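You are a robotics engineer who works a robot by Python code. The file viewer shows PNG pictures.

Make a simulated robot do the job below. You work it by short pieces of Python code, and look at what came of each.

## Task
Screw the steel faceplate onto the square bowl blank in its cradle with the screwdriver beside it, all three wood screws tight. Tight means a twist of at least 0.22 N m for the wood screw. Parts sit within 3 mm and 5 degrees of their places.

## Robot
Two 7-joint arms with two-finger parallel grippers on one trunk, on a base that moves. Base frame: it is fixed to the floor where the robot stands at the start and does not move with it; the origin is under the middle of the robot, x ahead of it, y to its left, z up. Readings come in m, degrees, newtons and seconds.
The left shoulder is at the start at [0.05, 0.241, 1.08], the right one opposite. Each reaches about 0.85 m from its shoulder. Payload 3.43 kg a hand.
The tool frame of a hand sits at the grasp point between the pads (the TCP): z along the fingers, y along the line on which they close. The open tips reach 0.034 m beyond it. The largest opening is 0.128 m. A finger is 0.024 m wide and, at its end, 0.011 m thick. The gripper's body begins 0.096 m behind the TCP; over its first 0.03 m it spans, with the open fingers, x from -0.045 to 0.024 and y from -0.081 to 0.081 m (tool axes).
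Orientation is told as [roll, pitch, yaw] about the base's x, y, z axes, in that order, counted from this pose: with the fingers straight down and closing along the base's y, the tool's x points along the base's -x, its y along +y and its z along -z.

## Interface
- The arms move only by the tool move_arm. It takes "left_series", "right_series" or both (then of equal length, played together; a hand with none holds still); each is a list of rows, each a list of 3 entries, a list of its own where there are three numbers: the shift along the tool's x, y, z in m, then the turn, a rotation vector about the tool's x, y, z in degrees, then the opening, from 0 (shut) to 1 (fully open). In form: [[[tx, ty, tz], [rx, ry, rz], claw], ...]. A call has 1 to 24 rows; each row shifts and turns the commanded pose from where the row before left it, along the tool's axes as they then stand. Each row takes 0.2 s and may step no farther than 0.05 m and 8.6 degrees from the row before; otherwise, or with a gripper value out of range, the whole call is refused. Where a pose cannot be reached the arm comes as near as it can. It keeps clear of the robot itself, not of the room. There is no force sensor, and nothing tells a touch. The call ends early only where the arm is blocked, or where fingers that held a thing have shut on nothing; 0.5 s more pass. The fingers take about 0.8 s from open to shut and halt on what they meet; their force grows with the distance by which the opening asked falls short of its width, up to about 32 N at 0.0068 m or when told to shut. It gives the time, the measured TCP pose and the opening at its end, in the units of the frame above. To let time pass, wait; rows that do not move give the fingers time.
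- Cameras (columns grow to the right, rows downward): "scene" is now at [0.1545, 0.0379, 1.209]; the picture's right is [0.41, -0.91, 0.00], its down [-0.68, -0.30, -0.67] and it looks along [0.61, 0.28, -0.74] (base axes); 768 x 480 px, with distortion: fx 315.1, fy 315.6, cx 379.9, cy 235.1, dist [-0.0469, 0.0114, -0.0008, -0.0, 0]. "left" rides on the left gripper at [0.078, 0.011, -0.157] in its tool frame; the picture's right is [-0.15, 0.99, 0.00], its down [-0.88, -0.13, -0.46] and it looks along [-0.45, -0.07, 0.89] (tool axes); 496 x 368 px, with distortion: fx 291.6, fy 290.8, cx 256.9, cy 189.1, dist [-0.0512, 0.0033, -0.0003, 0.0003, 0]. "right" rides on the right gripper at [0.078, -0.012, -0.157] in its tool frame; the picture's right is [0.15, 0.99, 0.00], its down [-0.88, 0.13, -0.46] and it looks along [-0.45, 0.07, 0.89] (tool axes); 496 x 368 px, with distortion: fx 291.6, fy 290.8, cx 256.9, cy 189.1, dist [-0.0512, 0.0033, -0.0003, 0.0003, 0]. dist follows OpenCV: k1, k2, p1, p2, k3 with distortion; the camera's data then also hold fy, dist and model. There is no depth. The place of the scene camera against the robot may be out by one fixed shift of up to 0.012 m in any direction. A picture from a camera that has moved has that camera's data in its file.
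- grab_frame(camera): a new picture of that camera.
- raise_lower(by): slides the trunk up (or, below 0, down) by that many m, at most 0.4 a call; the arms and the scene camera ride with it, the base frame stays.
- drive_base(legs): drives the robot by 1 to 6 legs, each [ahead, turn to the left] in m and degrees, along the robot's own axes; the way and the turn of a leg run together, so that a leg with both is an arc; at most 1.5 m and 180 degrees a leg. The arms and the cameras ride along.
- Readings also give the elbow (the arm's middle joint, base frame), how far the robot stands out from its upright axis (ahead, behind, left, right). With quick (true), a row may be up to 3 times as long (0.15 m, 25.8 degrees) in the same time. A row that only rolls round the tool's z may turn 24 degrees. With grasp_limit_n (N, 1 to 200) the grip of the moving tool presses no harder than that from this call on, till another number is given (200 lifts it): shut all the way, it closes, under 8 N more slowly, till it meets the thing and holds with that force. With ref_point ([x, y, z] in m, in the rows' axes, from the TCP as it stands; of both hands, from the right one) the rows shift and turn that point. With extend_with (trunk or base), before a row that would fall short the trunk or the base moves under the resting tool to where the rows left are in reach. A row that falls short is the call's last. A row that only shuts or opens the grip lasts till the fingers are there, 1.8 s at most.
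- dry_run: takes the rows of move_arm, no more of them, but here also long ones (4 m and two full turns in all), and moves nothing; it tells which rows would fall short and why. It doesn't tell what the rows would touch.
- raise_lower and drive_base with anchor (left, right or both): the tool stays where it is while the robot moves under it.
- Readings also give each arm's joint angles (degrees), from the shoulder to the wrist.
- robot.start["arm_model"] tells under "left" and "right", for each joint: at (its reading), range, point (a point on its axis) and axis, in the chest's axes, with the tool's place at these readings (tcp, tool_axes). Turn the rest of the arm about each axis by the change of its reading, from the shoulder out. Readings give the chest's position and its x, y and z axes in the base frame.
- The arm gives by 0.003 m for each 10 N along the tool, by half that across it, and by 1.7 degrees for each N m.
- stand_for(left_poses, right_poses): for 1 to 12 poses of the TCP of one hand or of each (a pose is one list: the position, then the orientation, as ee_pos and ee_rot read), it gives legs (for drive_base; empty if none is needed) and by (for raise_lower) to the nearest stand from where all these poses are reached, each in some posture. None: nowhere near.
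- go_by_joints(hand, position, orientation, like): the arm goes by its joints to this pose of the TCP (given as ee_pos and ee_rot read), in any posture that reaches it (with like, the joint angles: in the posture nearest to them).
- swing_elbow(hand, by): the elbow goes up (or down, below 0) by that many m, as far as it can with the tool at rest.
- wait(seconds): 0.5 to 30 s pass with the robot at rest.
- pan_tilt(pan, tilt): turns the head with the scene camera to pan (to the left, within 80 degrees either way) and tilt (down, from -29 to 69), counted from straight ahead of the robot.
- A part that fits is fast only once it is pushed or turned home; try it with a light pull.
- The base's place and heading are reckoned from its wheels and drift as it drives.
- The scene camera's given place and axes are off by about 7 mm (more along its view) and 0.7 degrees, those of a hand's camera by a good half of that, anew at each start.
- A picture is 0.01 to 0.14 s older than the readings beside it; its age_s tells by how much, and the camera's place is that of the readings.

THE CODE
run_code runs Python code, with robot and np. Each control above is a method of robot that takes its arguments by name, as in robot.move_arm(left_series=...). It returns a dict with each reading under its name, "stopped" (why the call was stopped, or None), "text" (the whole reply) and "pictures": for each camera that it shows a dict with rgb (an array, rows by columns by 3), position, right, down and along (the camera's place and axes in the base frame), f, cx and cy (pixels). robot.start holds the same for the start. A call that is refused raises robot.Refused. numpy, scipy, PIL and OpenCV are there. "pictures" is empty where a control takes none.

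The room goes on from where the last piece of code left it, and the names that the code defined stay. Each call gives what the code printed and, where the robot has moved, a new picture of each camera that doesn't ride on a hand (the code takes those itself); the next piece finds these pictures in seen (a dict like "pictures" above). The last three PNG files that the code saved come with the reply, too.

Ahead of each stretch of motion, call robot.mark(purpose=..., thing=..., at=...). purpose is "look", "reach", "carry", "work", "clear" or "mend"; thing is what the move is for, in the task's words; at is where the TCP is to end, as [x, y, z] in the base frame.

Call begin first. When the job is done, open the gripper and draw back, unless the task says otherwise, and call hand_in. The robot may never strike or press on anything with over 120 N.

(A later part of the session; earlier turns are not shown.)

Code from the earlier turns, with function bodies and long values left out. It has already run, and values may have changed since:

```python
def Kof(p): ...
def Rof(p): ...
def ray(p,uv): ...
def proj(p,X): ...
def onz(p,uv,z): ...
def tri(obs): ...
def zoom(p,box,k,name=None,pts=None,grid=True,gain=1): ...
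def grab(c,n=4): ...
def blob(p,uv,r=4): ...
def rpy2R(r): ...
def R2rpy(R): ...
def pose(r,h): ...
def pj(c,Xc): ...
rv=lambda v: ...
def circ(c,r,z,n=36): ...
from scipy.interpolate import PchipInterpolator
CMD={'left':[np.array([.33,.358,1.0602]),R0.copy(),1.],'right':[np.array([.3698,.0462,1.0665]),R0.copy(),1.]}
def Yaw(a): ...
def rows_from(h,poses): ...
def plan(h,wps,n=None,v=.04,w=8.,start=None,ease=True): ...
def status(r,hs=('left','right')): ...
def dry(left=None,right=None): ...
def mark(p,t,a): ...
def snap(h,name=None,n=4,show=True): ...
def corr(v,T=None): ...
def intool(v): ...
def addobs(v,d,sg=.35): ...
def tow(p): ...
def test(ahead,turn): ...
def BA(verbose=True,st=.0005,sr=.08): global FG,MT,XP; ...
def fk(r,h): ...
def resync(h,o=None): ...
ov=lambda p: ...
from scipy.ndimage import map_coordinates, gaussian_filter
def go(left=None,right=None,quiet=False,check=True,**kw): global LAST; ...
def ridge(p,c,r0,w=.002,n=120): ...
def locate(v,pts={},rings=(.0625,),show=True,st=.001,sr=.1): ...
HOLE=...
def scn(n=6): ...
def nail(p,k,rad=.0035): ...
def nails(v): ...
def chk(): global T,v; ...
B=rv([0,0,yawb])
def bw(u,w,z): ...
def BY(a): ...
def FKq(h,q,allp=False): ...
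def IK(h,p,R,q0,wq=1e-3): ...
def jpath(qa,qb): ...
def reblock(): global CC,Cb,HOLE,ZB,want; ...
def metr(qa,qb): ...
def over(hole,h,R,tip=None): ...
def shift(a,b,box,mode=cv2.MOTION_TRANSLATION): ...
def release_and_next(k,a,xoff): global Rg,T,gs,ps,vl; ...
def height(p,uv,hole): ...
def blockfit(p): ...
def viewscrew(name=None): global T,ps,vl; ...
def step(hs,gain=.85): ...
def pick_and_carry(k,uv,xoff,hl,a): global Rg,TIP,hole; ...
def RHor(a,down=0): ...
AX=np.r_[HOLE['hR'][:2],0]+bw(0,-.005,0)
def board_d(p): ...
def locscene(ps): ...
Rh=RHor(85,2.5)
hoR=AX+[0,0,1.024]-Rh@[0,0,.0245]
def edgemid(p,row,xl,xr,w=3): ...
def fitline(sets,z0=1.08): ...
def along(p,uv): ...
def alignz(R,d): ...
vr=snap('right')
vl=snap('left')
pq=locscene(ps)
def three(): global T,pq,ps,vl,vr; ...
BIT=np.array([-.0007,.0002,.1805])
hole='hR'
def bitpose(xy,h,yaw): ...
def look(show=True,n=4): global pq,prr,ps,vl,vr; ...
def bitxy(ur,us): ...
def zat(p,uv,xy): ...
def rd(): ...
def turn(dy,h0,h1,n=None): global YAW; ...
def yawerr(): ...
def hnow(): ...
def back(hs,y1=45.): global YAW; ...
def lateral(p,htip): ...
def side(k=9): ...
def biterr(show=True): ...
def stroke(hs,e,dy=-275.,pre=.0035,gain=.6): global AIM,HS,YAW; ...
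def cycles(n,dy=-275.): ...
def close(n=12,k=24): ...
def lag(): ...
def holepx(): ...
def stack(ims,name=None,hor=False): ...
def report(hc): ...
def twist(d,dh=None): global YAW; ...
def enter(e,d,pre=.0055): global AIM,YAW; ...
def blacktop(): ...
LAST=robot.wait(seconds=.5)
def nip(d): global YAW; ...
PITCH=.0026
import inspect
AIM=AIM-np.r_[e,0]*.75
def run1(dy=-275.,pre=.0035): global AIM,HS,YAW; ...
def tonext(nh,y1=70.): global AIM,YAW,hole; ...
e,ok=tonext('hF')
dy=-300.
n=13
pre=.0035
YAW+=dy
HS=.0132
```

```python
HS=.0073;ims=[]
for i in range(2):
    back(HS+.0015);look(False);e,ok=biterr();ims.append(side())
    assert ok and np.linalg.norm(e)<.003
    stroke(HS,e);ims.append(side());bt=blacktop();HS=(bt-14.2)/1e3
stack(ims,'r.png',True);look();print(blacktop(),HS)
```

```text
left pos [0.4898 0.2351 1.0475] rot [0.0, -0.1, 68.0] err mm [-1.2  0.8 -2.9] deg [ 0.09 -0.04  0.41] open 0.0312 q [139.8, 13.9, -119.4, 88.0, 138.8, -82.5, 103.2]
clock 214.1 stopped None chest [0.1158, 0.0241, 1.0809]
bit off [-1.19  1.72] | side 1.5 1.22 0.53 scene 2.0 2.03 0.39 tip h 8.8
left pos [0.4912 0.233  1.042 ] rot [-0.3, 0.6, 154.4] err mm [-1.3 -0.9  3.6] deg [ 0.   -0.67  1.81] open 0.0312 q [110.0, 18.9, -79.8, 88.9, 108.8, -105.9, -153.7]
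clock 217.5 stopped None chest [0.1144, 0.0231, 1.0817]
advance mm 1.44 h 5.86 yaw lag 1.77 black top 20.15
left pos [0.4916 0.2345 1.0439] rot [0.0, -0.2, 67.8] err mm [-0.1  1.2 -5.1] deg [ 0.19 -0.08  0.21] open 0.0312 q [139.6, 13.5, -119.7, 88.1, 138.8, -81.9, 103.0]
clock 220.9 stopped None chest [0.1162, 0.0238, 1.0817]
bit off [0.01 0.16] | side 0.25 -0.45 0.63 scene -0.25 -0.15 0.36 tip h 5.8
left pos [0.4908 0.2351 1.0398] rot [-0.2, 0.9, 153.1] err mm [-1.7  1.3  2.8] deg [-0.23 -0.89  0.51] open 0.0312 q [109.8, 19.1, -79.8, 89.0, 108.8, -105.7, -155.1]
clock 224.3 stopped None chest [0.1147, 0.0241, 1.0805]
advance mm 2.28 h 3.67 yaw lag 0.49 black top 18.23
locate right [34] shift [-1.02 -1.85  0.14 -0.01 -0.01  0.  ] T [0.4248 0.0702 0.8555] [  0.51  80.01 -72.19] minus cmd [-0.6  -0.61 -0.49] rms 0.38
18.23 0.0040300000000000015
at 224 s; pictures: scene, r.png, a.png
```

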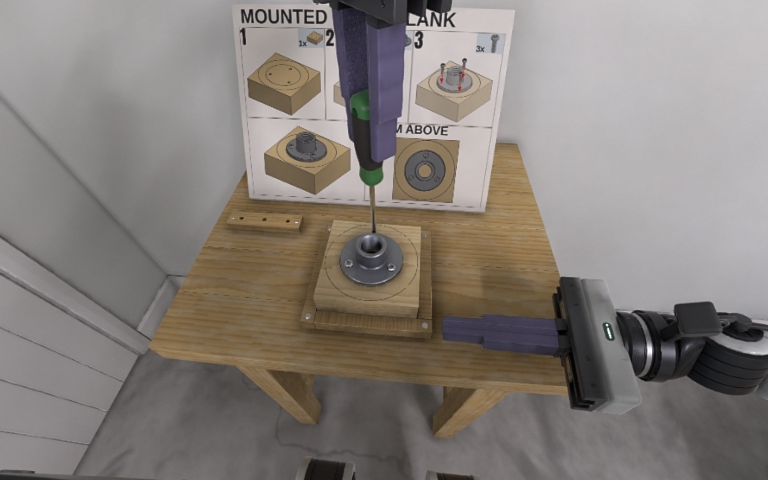

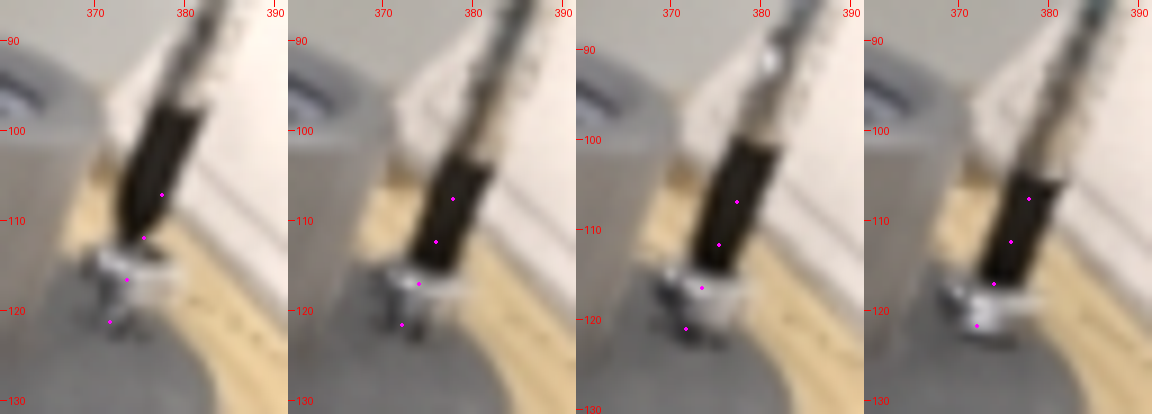

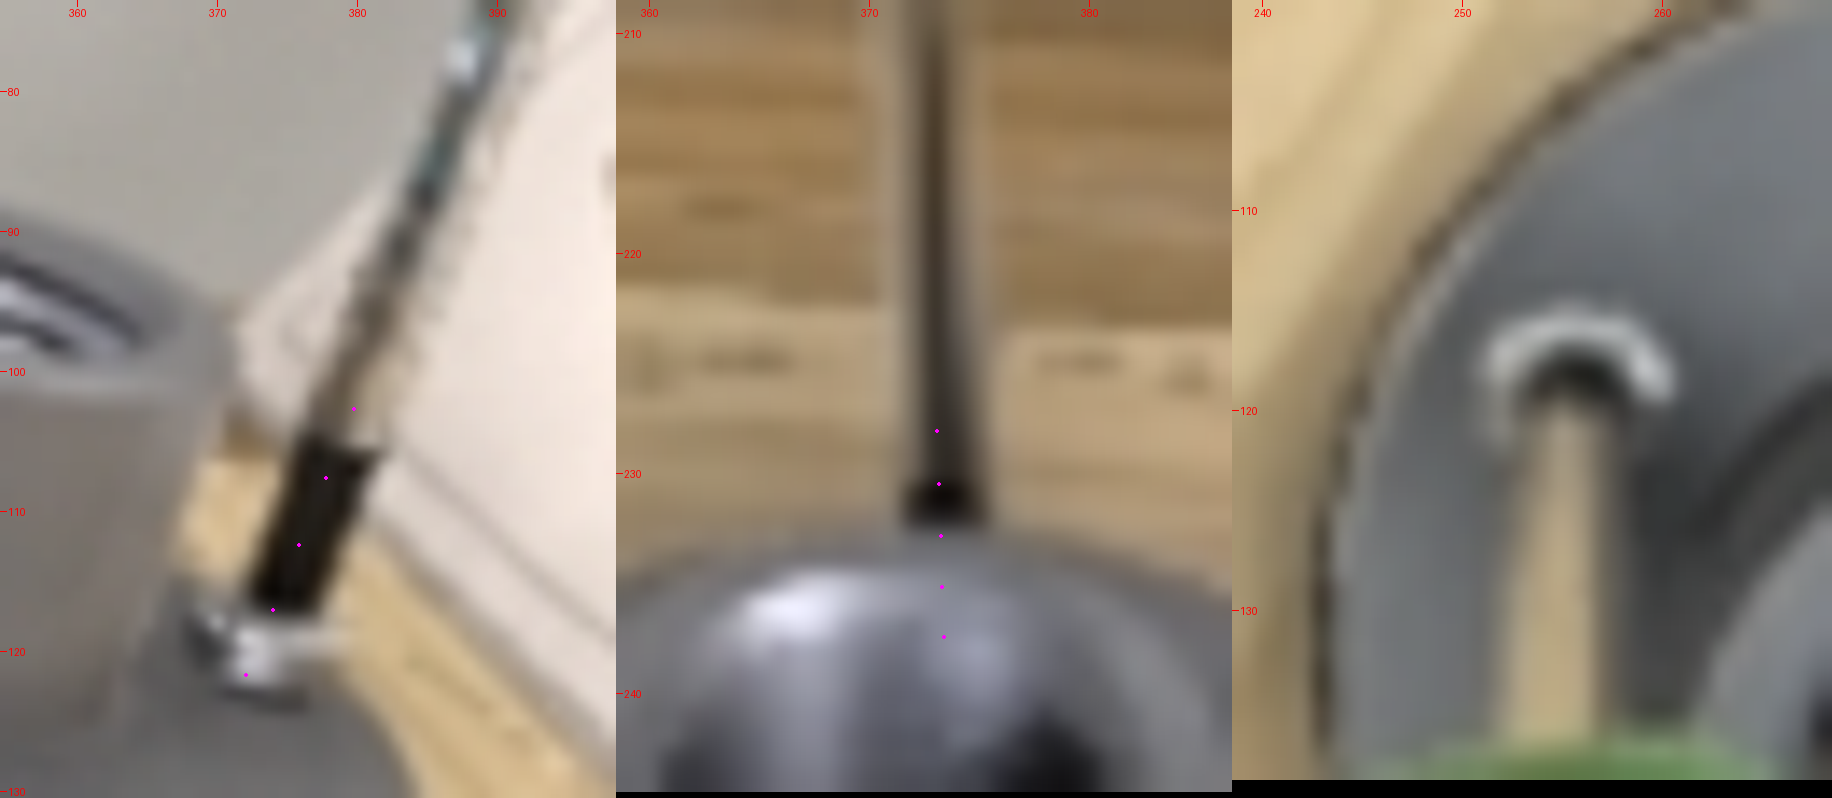

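```python
HS=.0039
back(HS+.001);look(False);e,ok=biterr()
assert ok and np.linalg.norm(e)<.003
REC=[];KEEP=[]
L=enter(e*.6,200.);KEEP.append((YAW,L,vl,vr,LAST))
while YAW>-220 and L<=.8:
    L=twist(14.);KEEP.append((YAW,L,vl,vr,LAST))
print(L)
```

```text
left pos [0.4913 0.2348 1.0401] rot [0.0, 0.2, 67.8] err mm [-0.4  1.6 -6.4] deg [-0.19  0.08  0.21] open 0.0312 q [139.5, 13.5, -120.0, 88.2, 139.0, -81.5, 102.9]
clock 227.5 stopped None chest [0.1149, 0.0235, 1.0798]
bit off [ 0.44 -0.42] | side -0.25 -0.94 0.58 scene -0.5 -0.86 0.3 tip h 2.3
yaw -155.0 lag [0.61, 0.6, 0.65] h 2.44 press mm 5.5 black 16.63 handle 248.94 open 0.0312 q7 -82.3 t 230.4
yaw -169.0 lag [0.71, 0.67, 0.77] h 2.2 press mm 5.3 black 16.48 handle 249.05 open 0.0312 q7 -95.3 t 231.0
yaw -183.0 lag [0.41, 0.42, 0.51] h 2.39 press mm 5.6 black 16.47 handle 249.29 open 0.0312 q7 -109.4 t 231.8
yaw -197.0 lag [0.61, 0.55, 0.7] h 1.91 press mm 5.3 black 16.16 handle 249.26 open 0.0312 q7 -122.6 t 232.4
yaw -211.0 lag [0.71, 0.61, 0.78] h 2.08 press mm 5.5 black 16.26 handle 249.39 open 0.0312 q7 -136.5 t 233.3
yaw -225.0 lag [1.31, 1.31, 1.41] h 2.3 press mm 5.8 black 16.33 handle 249.5 open 0.0312 q7 -149.4 t 234.0
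1.34
at 234 s; pictures: scene, r.png
```

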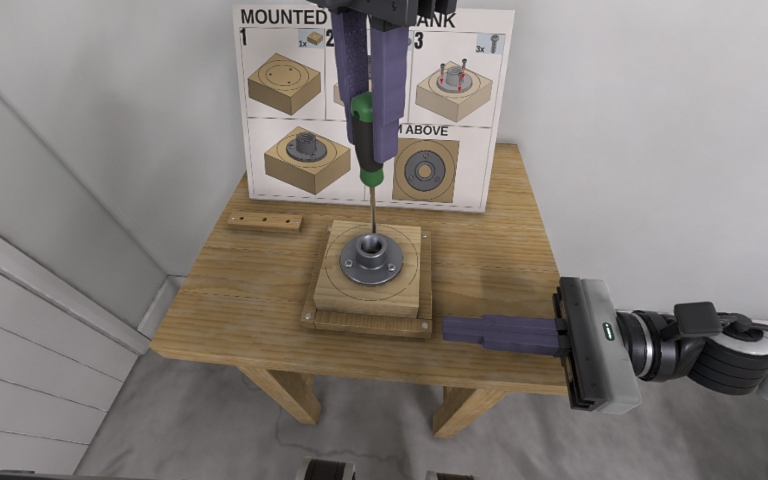

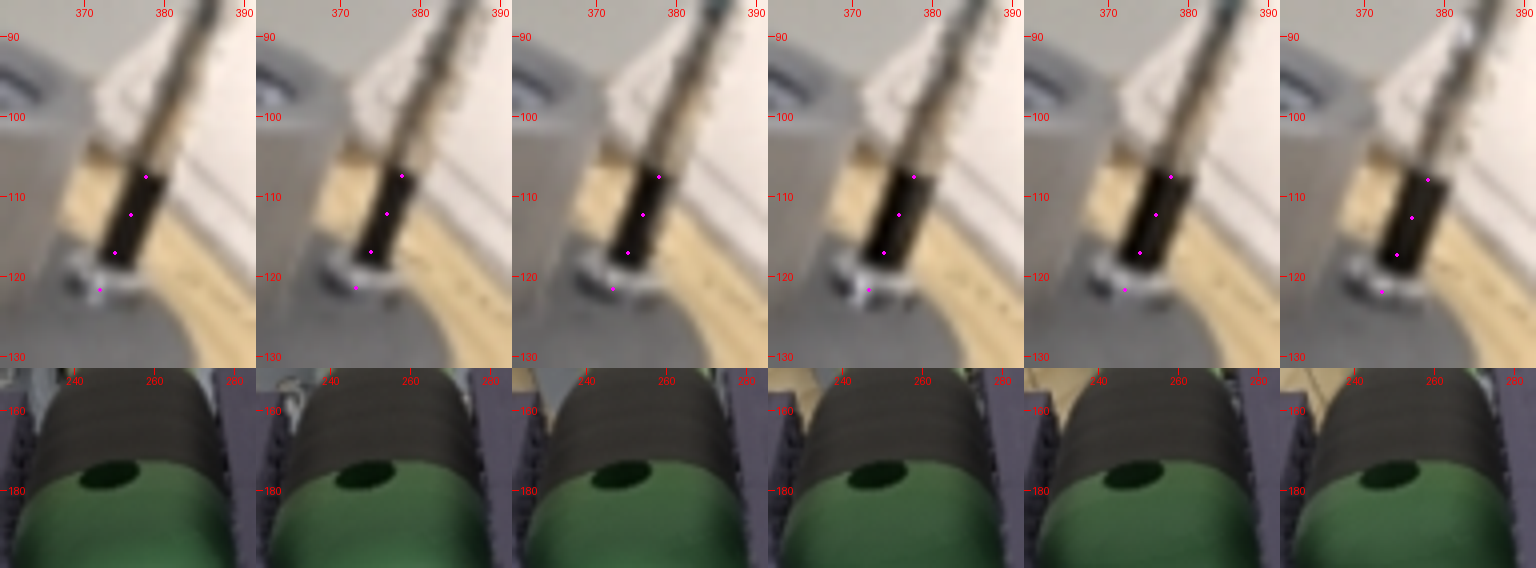

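```python
for i in range(2):
    L=twist(5.);KEEP.append((YAW,L,vl,vr,LAST))
    if L>1.9: break
print(LAST['text'])
```

```text
yaw -230.0 lag [1.91, 1.79, 1.95] h 1.7 press mm 5.3 black 16.3 handle 249.52 open 0.0312 q7 -153.7 t 234.6
yaw -235.0 lag [1.91, 1.99, 2.11] h 1.3 press mm 4.9 black 16.37 handle 249.34 open 0.0314 q7 -158.3 t 235.5
clock: 235.5
left_ee_pos: [0.4913, 0.235, 1.0382]
left_ee_rot: [0.0, 0.6, 149.5]
left_opening: 0.0314
left_joint angles: [108.8, 18.9, -79.0, 89.0, 108.0, -106.3, -158.3]
left_elbow: [0.3007, 0.4487, 1.1807]
right_ee_pos: [0.4248, 0.0712, 0.8558]
right_ee_rot: [0.8, 79.9, -71.9]
right_opening: 0.0
right_joint angles: [38.1, 73.9, -74.8, 127.7, -19.5, 27.8, -110.7]
right_elbow: [0.4302, -0.4234, 1.0031]
left joints allow a turn about the tool's z of: [10.0, -360.0]
trunk travel left (down, up): [-0.252, 0.149]
robot x, y, heading: [0.1152, 0.0241, 22.3]
stands out: [0.492, 0.28, 0.386, 0.598]
chest position: [0.1139, 0.0225, 1.0805]
chest axes: [[0.924, 0.3823, 0.0016], [-0.3823, 0.924, 0.0003], [-0.0014, -0.0009, 1.0]]
head pan, tilt: [5.1, 50.1]
at 235 s; pictures: scene, r.png
```

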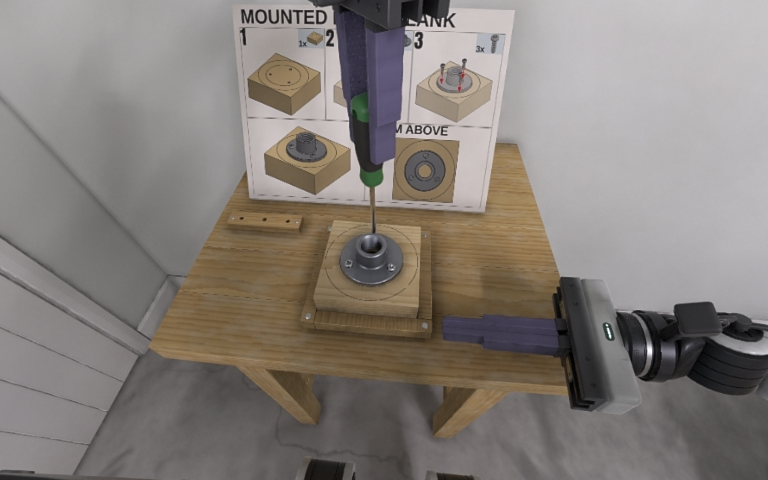

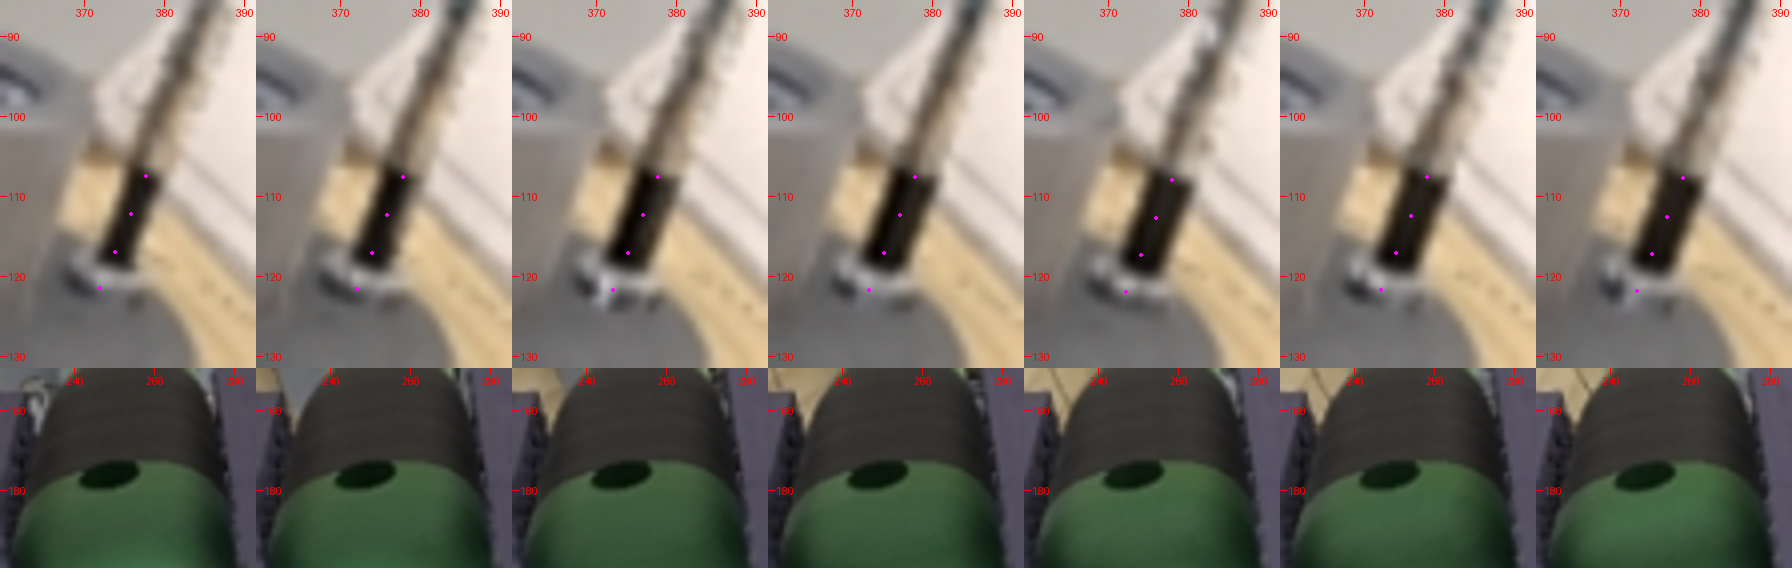

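```python
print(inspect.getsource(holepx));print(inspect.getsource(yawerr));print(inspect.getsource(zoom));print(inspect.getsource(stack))
for y,L,a,b,r in KEEP: print(y,L,r['left_joint angles'],r['left_ee_rot'],r['left_opening'])
stack([stack([zoom(a['c'],(205,105,305,215),3,None,None,gain=1.5) for y,L,a,b,r in KEEP[2:]],True),stack([zoom(b['c'],(356,98,390,132),9,None,None,gain=1.8) for y,L,a,b,r in KEEP[2:]],True)],'a.png')
```

```text
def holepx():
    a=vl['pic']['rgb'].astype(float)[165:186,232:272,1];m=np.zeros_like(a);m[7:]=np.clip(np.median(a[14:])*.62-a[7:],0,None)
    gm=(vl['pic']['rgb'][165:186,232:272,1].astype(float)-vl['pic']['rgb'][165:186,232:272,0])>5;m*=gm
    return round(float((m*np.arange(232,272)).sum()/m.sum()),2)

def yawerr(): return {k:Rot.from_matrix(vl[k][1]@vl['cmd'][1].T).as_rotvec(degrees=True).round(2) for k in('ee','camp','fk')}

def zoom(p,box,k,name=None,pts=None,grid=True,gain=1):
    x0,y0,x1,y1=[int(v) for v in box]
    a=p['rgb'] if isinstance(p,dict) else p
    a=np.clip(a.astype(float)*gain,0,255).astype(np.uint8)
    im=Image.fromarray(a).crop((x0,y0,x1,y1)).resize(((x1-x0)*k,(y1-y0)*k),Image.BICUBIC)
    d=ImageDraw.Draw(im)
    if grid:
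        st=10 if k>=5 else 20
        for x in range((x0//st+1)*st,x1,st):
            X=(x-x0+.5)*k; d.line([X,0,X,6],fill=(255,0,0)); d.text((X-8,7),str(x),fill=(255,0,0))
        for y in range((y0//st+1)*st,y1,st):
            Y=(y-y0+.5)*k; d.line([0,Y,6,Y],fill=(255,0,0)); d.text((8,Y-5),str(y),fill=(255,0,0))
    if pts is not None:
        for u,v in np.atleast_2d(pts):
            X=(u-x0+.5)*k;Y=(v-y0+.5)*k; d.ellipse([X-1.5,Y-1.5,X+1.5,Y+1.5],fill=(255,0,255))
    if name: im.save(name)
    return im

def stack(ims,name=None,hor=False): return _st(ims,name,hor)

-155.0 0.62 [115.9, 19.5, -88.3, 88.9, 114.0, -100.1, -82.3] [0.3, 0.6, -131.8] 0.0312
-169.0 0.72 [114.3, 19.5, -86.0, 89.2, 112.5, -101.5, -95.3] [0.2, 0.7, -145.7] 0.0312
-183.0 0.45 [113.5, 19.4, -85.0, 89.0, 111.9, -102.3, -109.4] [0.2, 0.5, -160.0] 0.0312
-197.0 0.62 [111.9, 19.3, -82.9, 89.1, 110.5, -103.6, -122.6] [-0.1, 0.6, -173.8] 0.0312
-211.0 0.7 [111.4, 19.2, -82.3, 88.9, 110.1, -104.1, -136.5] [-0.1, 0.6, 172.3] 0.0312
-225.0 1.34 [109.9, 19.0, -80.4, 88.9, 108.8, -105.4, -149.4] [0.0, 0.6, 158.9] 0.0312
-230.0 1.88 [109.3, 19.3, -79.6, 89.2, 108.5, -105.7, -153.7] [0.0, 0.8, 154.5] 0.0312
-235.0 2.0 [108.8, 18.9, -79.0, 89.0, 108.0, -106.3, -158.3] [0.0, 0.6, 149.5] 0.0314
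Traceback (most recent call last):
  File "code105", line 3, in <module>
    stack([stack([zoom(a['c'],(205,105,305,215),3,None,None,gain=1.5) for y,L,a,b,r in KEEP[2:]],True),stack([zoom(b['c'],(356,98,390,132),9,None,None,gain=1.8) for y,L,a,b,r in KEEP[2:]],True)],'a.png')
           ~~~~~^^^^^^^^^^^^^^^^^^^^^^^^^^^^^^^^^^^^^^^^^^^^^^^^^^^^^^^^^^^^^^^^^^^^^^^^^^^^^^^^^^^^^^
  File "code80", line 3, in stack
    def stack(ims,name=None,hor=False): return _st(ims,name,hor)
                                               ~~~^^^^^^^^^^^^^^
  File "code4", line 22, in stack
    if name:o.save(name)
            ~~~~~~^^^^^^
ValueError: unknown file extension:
at 235 s; pictures: none, as the robot has not moved
```

```python
stack([stack([zoom(a['c'],(205,105,305,215),3,None,None,gain=1.5) for y,L,a,b,r in KEEP[2:]],None,True),stack([zoom(b['c'],(356,98,390,132),9,None,None,gain=1.8) for y,L,a,b,r in KEEP[2:]],None,True)],'a.png')
# handle hole shift by image registration
def reg(A,Bm,box):
    x0,y0,x1,y1=box;yy,xx=np.mgrid[y0:y1,x0:x1].astype(float)
    a=np.log(A[...,1].astype(float)+8);b=np.log(Bm[...,1].astype(float)+8)
    from scipy.optimize import least_squares
    X=(xx-xx.mean())/10;Y=(yy-yy.mean())/10
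    f=lambda p:(map_coordinates(b,[yy+p[1],xx+p[0]],order=3)*p[2]+p[3]+p[4]*X+p[5]*Y-a[y0:y1,x0:x1]).ravel()
    return least_squares(f,[0.01,0.01,1,0,0,0],diff_step=1e-3).x[:2].round(2)
for y,L,a,b,r in KEEP: print(y,L,reg(KEEP[0][2]['pic']['rgb'],a['pic']['rgb'],(238,173,262,184)))
# blank's pose in the right camera: track its features against the table's
stack([zoom(KEEP[3][3]['c'],(200,60,496,300),3,None,None,gain=1.2),zoom(KEEP[-1][3]['c'],(200,60,496,300),3,None,None,gain=1.2)],'r.png',True)
```

```text
-155.0 0.62 [0. 0.]
-169.0 0.72 [ 0.01 -0.  ]
-183.0 0.45 [ 0.07 -0.02]
-197.0 0.62 [0.05 0.  ]
-211.0 0.7 [ 0.09 -0.01]
-225.0 1.34 [0.07 0.02]
-230.0 1.88 [0.06 0.07]
-235.0 2.0 [-0.08  0.35]
at 235 s; pictures: a.png, r.png
```

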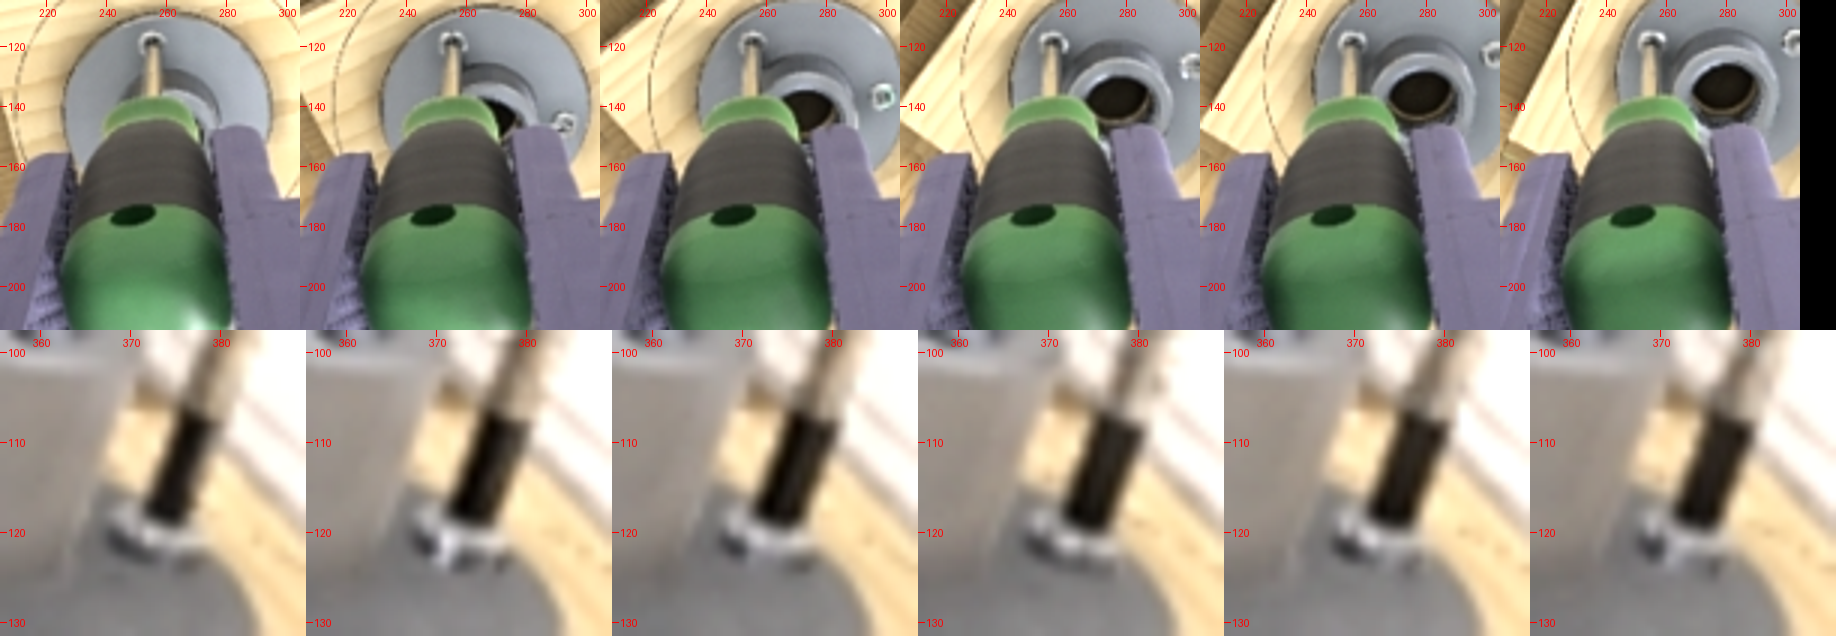

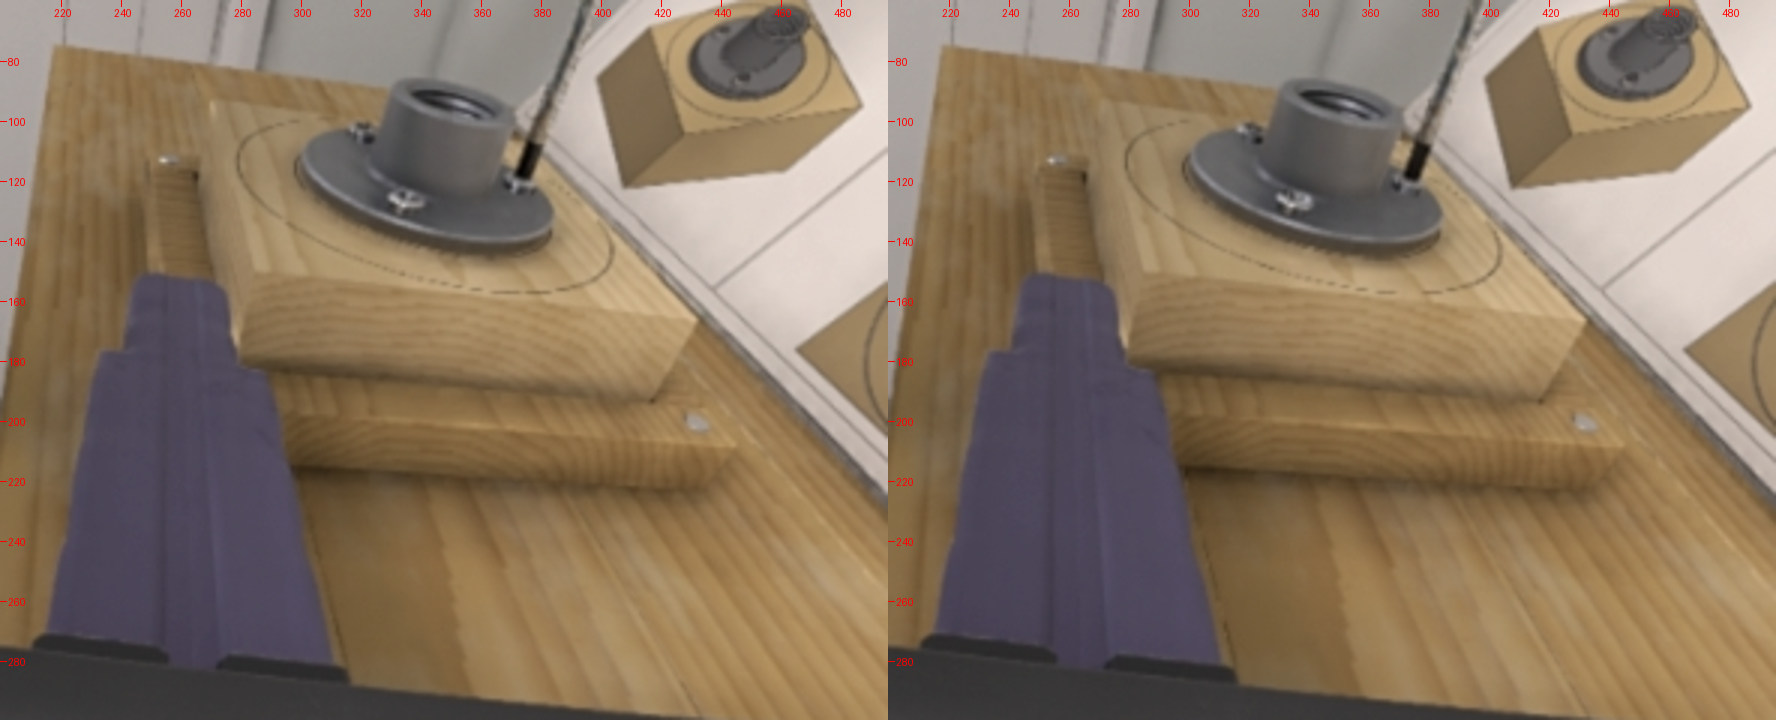

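```python
def tonext(nh,y1,he):
    global AIM,YAW,hole
    A0=AIM.copy();A1=HOLE[nh]+np.array([0.0001,-.0009,0])
    mark('carry','screwdriver',bitpose(A1,he,y1)[0])
    P_=[bitpose(A0,.004,YAW+2),bitpose(A0,.012,YAW+7)]
    n=9;yr=y1-n*8.3;k=int(np.ceil((yr-YAW-7)/23.8));h1=.012+.0013*k
    P_+=[bitpose(A0,.012+.0013*(i+1),YAW+7+(yr-YAW-7)*(i+1)/k) for i in range(k)]
    f=PchipInterpolator([0,.18,.4,.62,.89,1],[[0,h1],[.1,.036],[.52,.040],[.95,.035],[1,he+.005],[1,he]])
    for i in range(n):
        s=(i+1)/n;a,h=f(s);P_.append(bitpose(A0+(A1-A0)*a,h,yr+(y1-yr)*s))
    go(left=P_)
    AIM=A1;YAW=y1;hole=nh
    look();rd();return biterr()
e,ok=tonext('hL',37.,.0095);print(e,ok,lag(),blacktop())
```

```text
left pos [0.4349 0.2405 1.0394] rot [0.0, -0.2, 60.1] err mm [-1.8 -0.6 -6.7] deg [ 0.17 -0.1   0.51] open 0.0314 q [144.6, 21.2, -119.0, 102.2, 138.4, -79.5, 100.3]
clock 239.6 stopped None chest [0.1166, 0.0232, 1.0811]
locate right [32] shift [-0.2  -1.66 -0.31 -0.01 -0.   -0.  ] T [0.4257 0.0706 0.855 ] [ -0.    79.99 -72.68] minus cmd [ 0.27 -0.26 -0.95] rms 0.4
{'ee': array([-1.4, -1. ,  2.8]), 'camp': array([-2.1, -0.9,  4. ]), 'fk': array([-0.5, -0.4,  3.6]), 'cmd': array([ 0.1, -0.9,  9.5])}
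bit off [0.27 0.71] | side -0.5 -0.0 0.61 scene 0.5 0.49 0.49 tip h 1.8
[0.0003 0.0007] 2 0.45 18.44
at 240 s; pictures: scene, a.png
```

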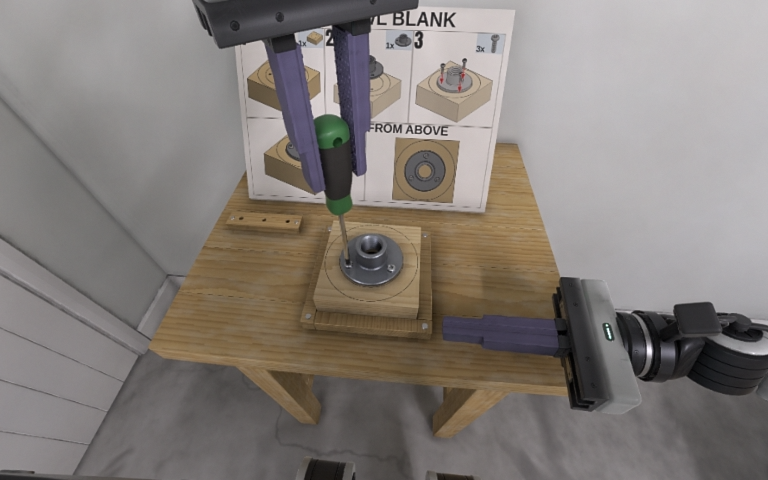

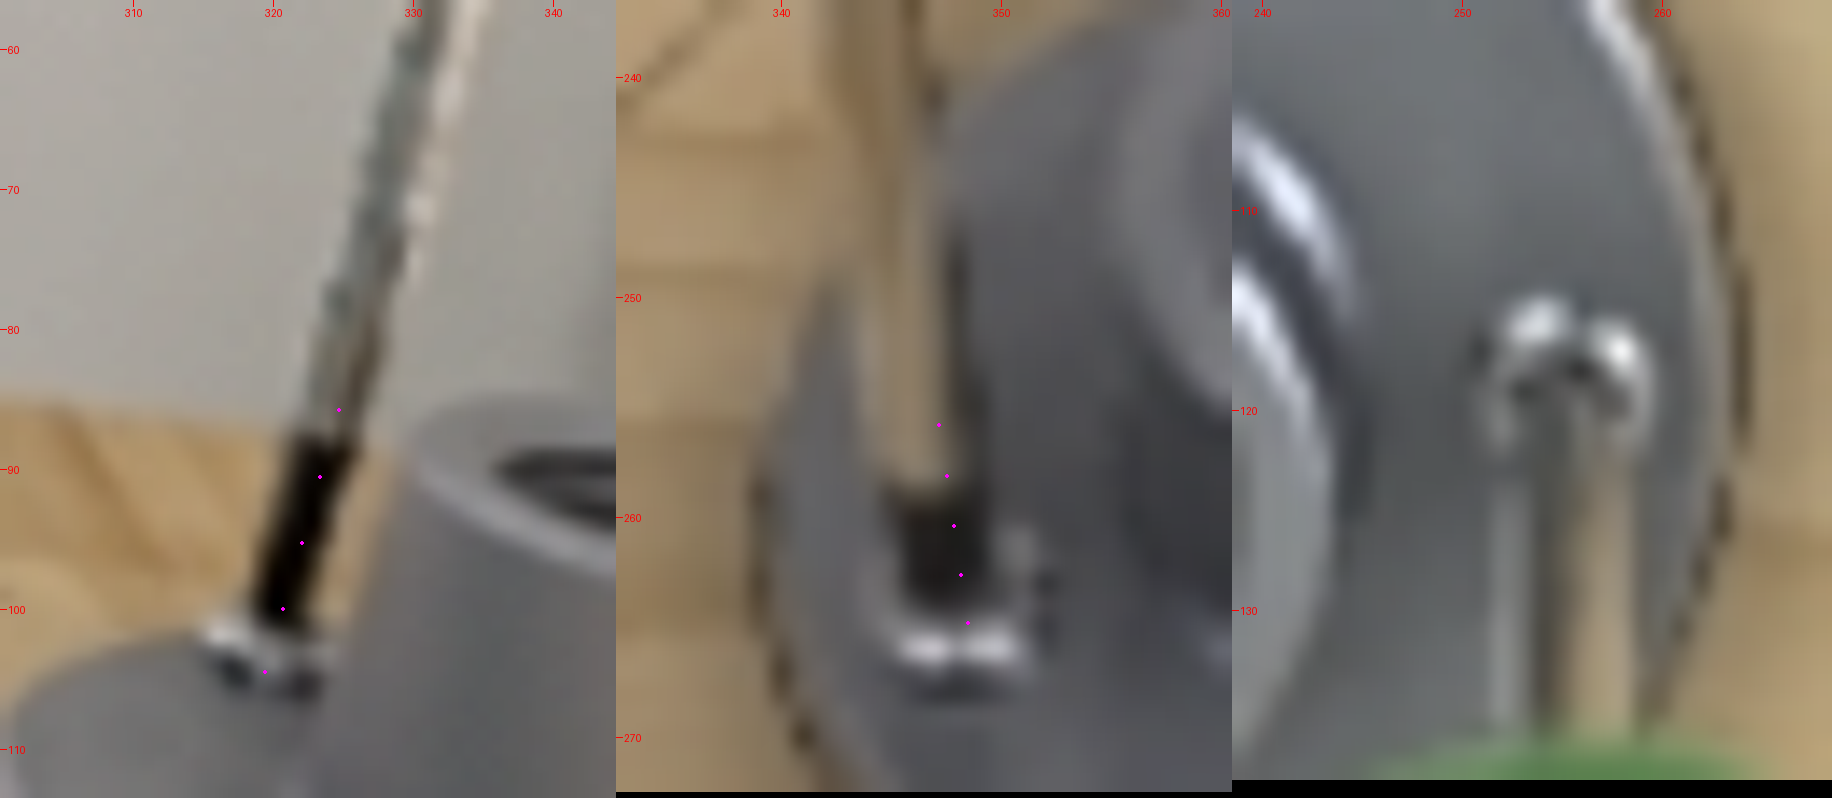

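```python
HS=.0018
mark('work','wood screw',bitpose(AIM,.002,28)[0])
REC=[];KEEP2=[]
go(left=[bitpose(AIM,HS+.001,YAW),bitpose(AIM,HS-.004,YAW-1),bitpose(AIM,HS-.0045,YAW-6.4),bitpose(AIM,HS-.0045,YAW-7)],quiet=True);YAW-=7
L=report(HS-.0045);KEEP2.append((YAW,L,vl,vr,LAST))
for i in range(3):
    if L>1.15: break
    L=twist(4.);KEEP2.append((YAW,L,vl,vr,LAST))
for y,L,a,b,r in KEEP2: print(y,L,reg(KEEP[0][2]['pic']['rgb'],a['pic']['rgb'],(238,173,262,184)))
```

```text
yaw 30.0 lag [1.31, 1.13, 1.32] h 1.8 press mm 4.5 black 16.49 handle 250.38 open 0.0314 q7 95.2 t 240.6
30.0 1.25 [0.11 0.48]
at 241 s; pictures: scene, r.png
```

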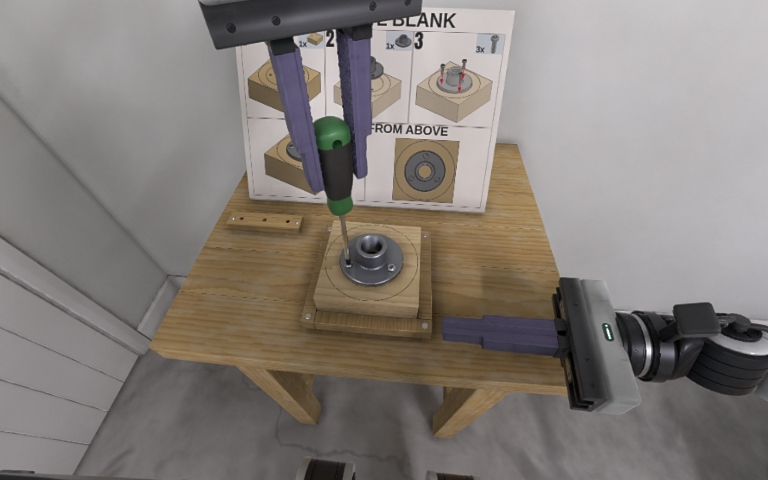

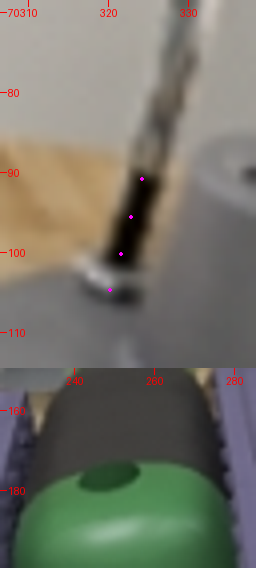

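```python
L=twist(5.);KEEP2.append((YAW,L,vl,vr,LAST))
for y,L,a,b,r in KEEP2: print(y,L,reg(KEEP[0][2]['pic']['rgb'],a['pic']['rgb'],(238,173,262,184)))
for n in ['gR','hoR','gL','preL','AX','GRASP','Rh','RL','pw']:
    v=globals().get(n);print(n,v if not(isinstance(v,np.ndarray) and v.shape==(3,)) else (v,v@B))
```

```text
yaw 25.0 lag [1.91, 1.82, 1.94] h 2.07 press mm 4.8 black 16.53 handle 250.53 open 0.0314 q7 91.4 t 241.2
30.0 1.25 [0.11 0.48]
25.0 1.89 [-0.02  0.49]
gR (array([0.6969, 0.0619, 0.8377]), array([ 0.6672, -0.2105,  0.8377]))
hoR (array([0.4674, 0.1636, 1.0251]), array([ 0.4944, -0.0285,  1.0251]))
gL (array([0.4613, 0.1846, 1.08  ]), array([ 0.4968, -0.0068,  1.08  ]))
preL (array([0.4373, 0.2584, 1.08  ]), array([0.503 , 0.0706, 1.08  ]))
AX (array([0.46  , 0.1869, 0.    ]), array([ 0.4965, -0.0041,  0.    ]))
GRASP (array([0.6975, 0.0603, 0.8375]), array([[-0.9235, -0.3836,  0.0021],
       [-0.3836,  0.9235,  0.003 ],
       [-0.0031,  0.002 , -1.    ]]))
Rh [[-0.0132  0.9533 -0.3019]
 [ 0.0416  0.3022  0.9523]
 [ 0.999   0.     -0.0436]]
RL [[ 0.3515 -0.936  -0.0195]
 [-0.936  -0.3517  0.0123]
 [-0.0183  0.0139 -0.9997]]
pw (array([0.4254, 0.0708, 0.856 ]), array([ 0.42 , -0.098,  0.856]))
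at 241 s; pictures: scene, r.png
```

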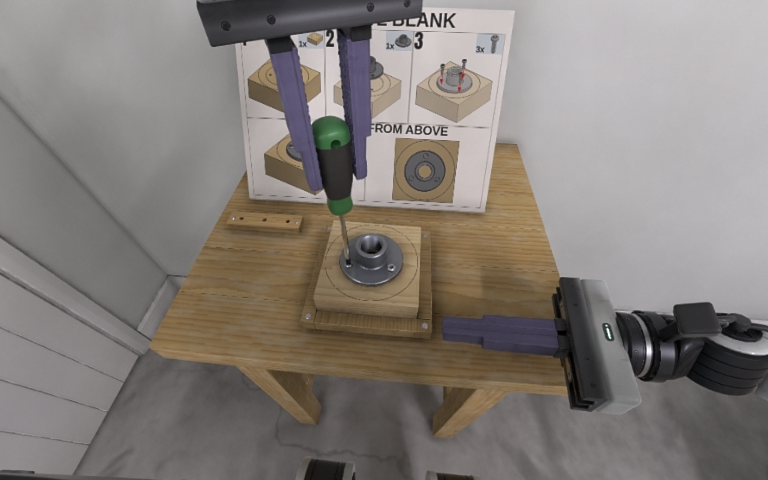

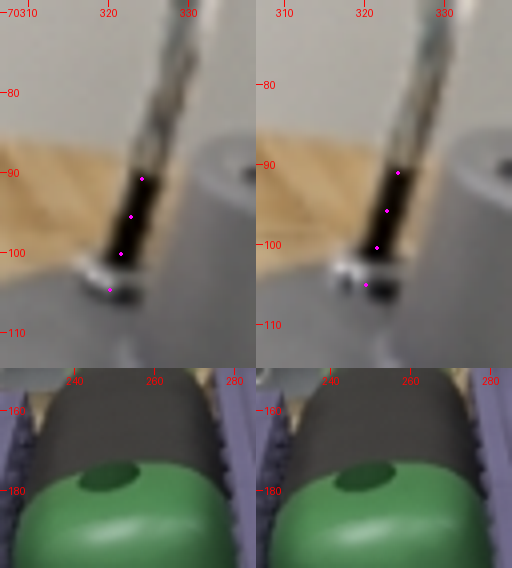

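```python
RL2=BY(88.)
gL2=np.r_[AX[:2],1.082]-RL2@np.array([BIT[0],BIT[1],0])
preR=hoR-Rh@np.array([0,0,.05])
p1=bitpose(AIM,.004,YAW+2);p2=bitpose(AIM,.014,YAW+6)
PL=[p1,p2]+plan('left',[bitpose(AIM+(AX-AIM)*.12,.040,YAW+28),(gL2,RL2,0.)],n=8,start=list(p2))
PR=plan('right',[(preR,Rh,.42)],n=len(PL))
for a,b in zip(PL,PR): print(((a[0]+a[1]@BIT)@B).round(3),(b[0]@B).round(3),round(b[2],2))
mark('carry','screwdriver',gL2)
go(left=PL,right=PR)
three()
for v in(vl,vr): print({k:(v[k][0]@B*1e3).round(1) for k in('ee','camp','fk','cmd')})
```

```text
[0.496 0.055 0.86 ] [ 0.424 -0.097  0.866] 0.03
[0.496 0.055 0.87 ] [ 0.432 -0.095  0.885] 0.07
[0.496 0.055 0.877] [ 0.44  -0.092  0.905] 0.12
[0.496 0.053 0.889] [ 0.448 -0.09   0.924] 0.17
[0.496 0.049 0.896] [ 0.455 -0.088  0.943] 0.21
[0.496 0.043 0.898] [ 0.463 -0.086  0.962] 0.26
[0.496 0.033 0.9  ] [ 0.471 -0.084  0.981] 0.31
[0.496 0.02  0.901] [ 0.479 -0.081  1.   ] 0.35
[0.496 0.004 0.901] [ 0.487 -0.079  1.019] 0.4
[ 0.496 -0.004  0.901] [ 0.49  -0.078  1.027] 0.42
left pos [0.4584 0.1872 1.0761] rot [0.1, 0.1, 111.0] err mm [-2.   0.9 -5.9] deg [-0.13  0.06  0.41] open 0.0314 q [146.2, 10.5, -117.0, 90.0, 145.5, -83.2, 150.4]
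right pos [0.482  0.1162 1.0274] rot [0.8, 87.5, -71.7] err mm [-0.5  0.2  0.2] deg [ 0.01 -0.03 -0.09] open 0.0545 q [61.8, 69.4, -67.1, 126.7, -19.6, 30.1, -80.4]
clock 244.1 stopped None chest [0.1157, 0.0244, 1.0815]
{'ee': array([ 495.1,   -3.2, 1076.1]), 'camp': array([ 495.8,   -5.4, 1076.6]), 'fk': array([ 495.9,   -2.1, 1077.6]), 'cmd': array([ 496.7,   -4.8, 1082. ])}
{'ee': array([ 489.7,  -77.9, 1027.4]), 'camp': array([ 491.4,  -78.9, 1026.9]), 'fk': array([ 490.2,  -78. , 1029.2]), 'cmd': array([ 490. ,  -78.2, 1027.2])}
at 244 s; pictures: scene, a.png
```

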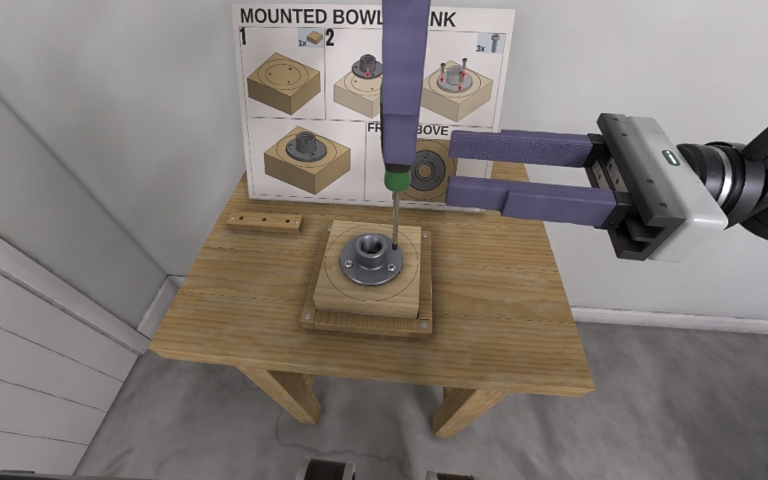

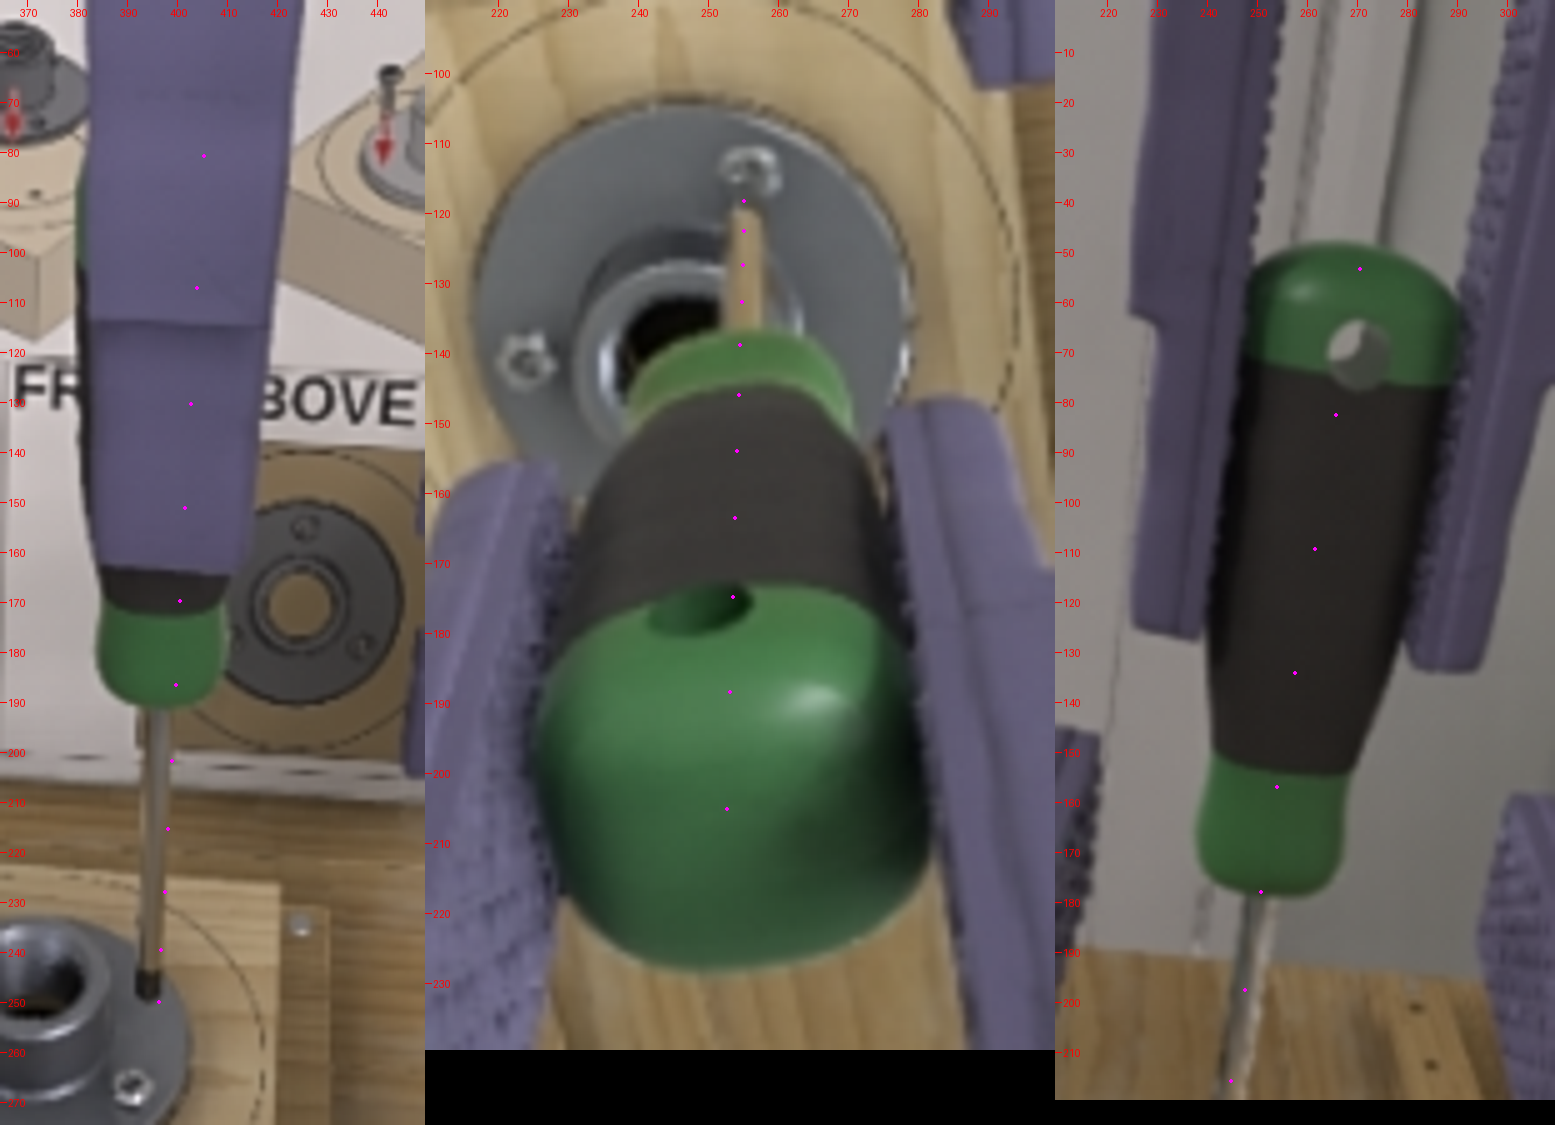

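```python
p0,d,res=fitline([(vr['c'],[(268.3,70),(262,110),(255,152),(252.3,169),(250,182),(244.5,215)]),(pq,[(396.5,183),(395.3,195),(394.2,246)]),(vl['c'],[(255,120),(254,145)])])
print(p0@B,d@B,res)
def zat(p,u):
    o,e=ray(p,u);A=np.c_[d,-e];s=np.linalg.lstsq(A,o-p0,rcond=None)[0];return (p0+d*s[0])
for n,u in(('neck',(254.5,152)),('collar',(252.3,169)),('front',(250.5,177)),('left tip L',(237,127)),('left tip R',(282,133)),('butt',(270,50))): print(n,zat(vr['c'],u)@B)
print('in right tool',vr['R'].T@(zat(vr['c'],(254.5,152))-vr['t']),vr['R'].T@d)
print('in left tool',vl['R'].T@(zat(vr['c'],(254.5,152))-vl['t']),vl['R'].T@d)
```

```text
[ 0.4964 -0.0001  1.08  ] [-0.0035 -0.0112 -0.9999] [-0.01 -0.13  0.05  0.02  0.21  0.42 -0.35  0.45 -0.05 -0.21 -0.35]
neck [ 0.4962 -0.0007  1.0191]
collar [ 0.4962 -0.0009  1.0033]
front [ 0.4961 -0.001   0.9954]
left tip L [ 0.4963 -0.0005  1.0384]
left tip R [ 0.4963 -0.0005  1.0397]
butt [0.4965 0.0002 1.0982]
in right tool [-0.0046 -0.0013  0.0781] [-0.9995 -0.0027  0.032 ]
in left tool [-0.0037 -0.0007  0.0572] [0.0091 0.0025 1.    ]
at 244 s; pictures: none, as the robot has not moved
```

```python
hoR2=CMD['right'][0]+Rh@np.array([-.0052,-.0013,.0533]);print(hoR2@B)
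mark('reach','screwdriver',hoR2)
go(right=plan('right',[(hoR2,Rh,.36)],n=4))
three()
print('neck in right tool',vr['R'].T@(bw(.4962,-.002,1.0191)-vr['t']))
```

```text
[ 0.4933 -0.0253  1.0197]
right pos [0.4658 0.1662 1.0201] rot [1.3, 87.7, -71.3] err mm [0.6 0.1 0.4] deg [ 0.21  0.01 -0.19] open 0.0462 q [67.9, 60.1, -75.4, 126.4, -25.2, 20.9, -76.4]
clock 245.3 stopped None chest [0.1156, 0.0245, 1.0815]
neck in right tool [-0.0003 -0.0002  0.0236]
at 245 s; pictures: scene, a.png
```

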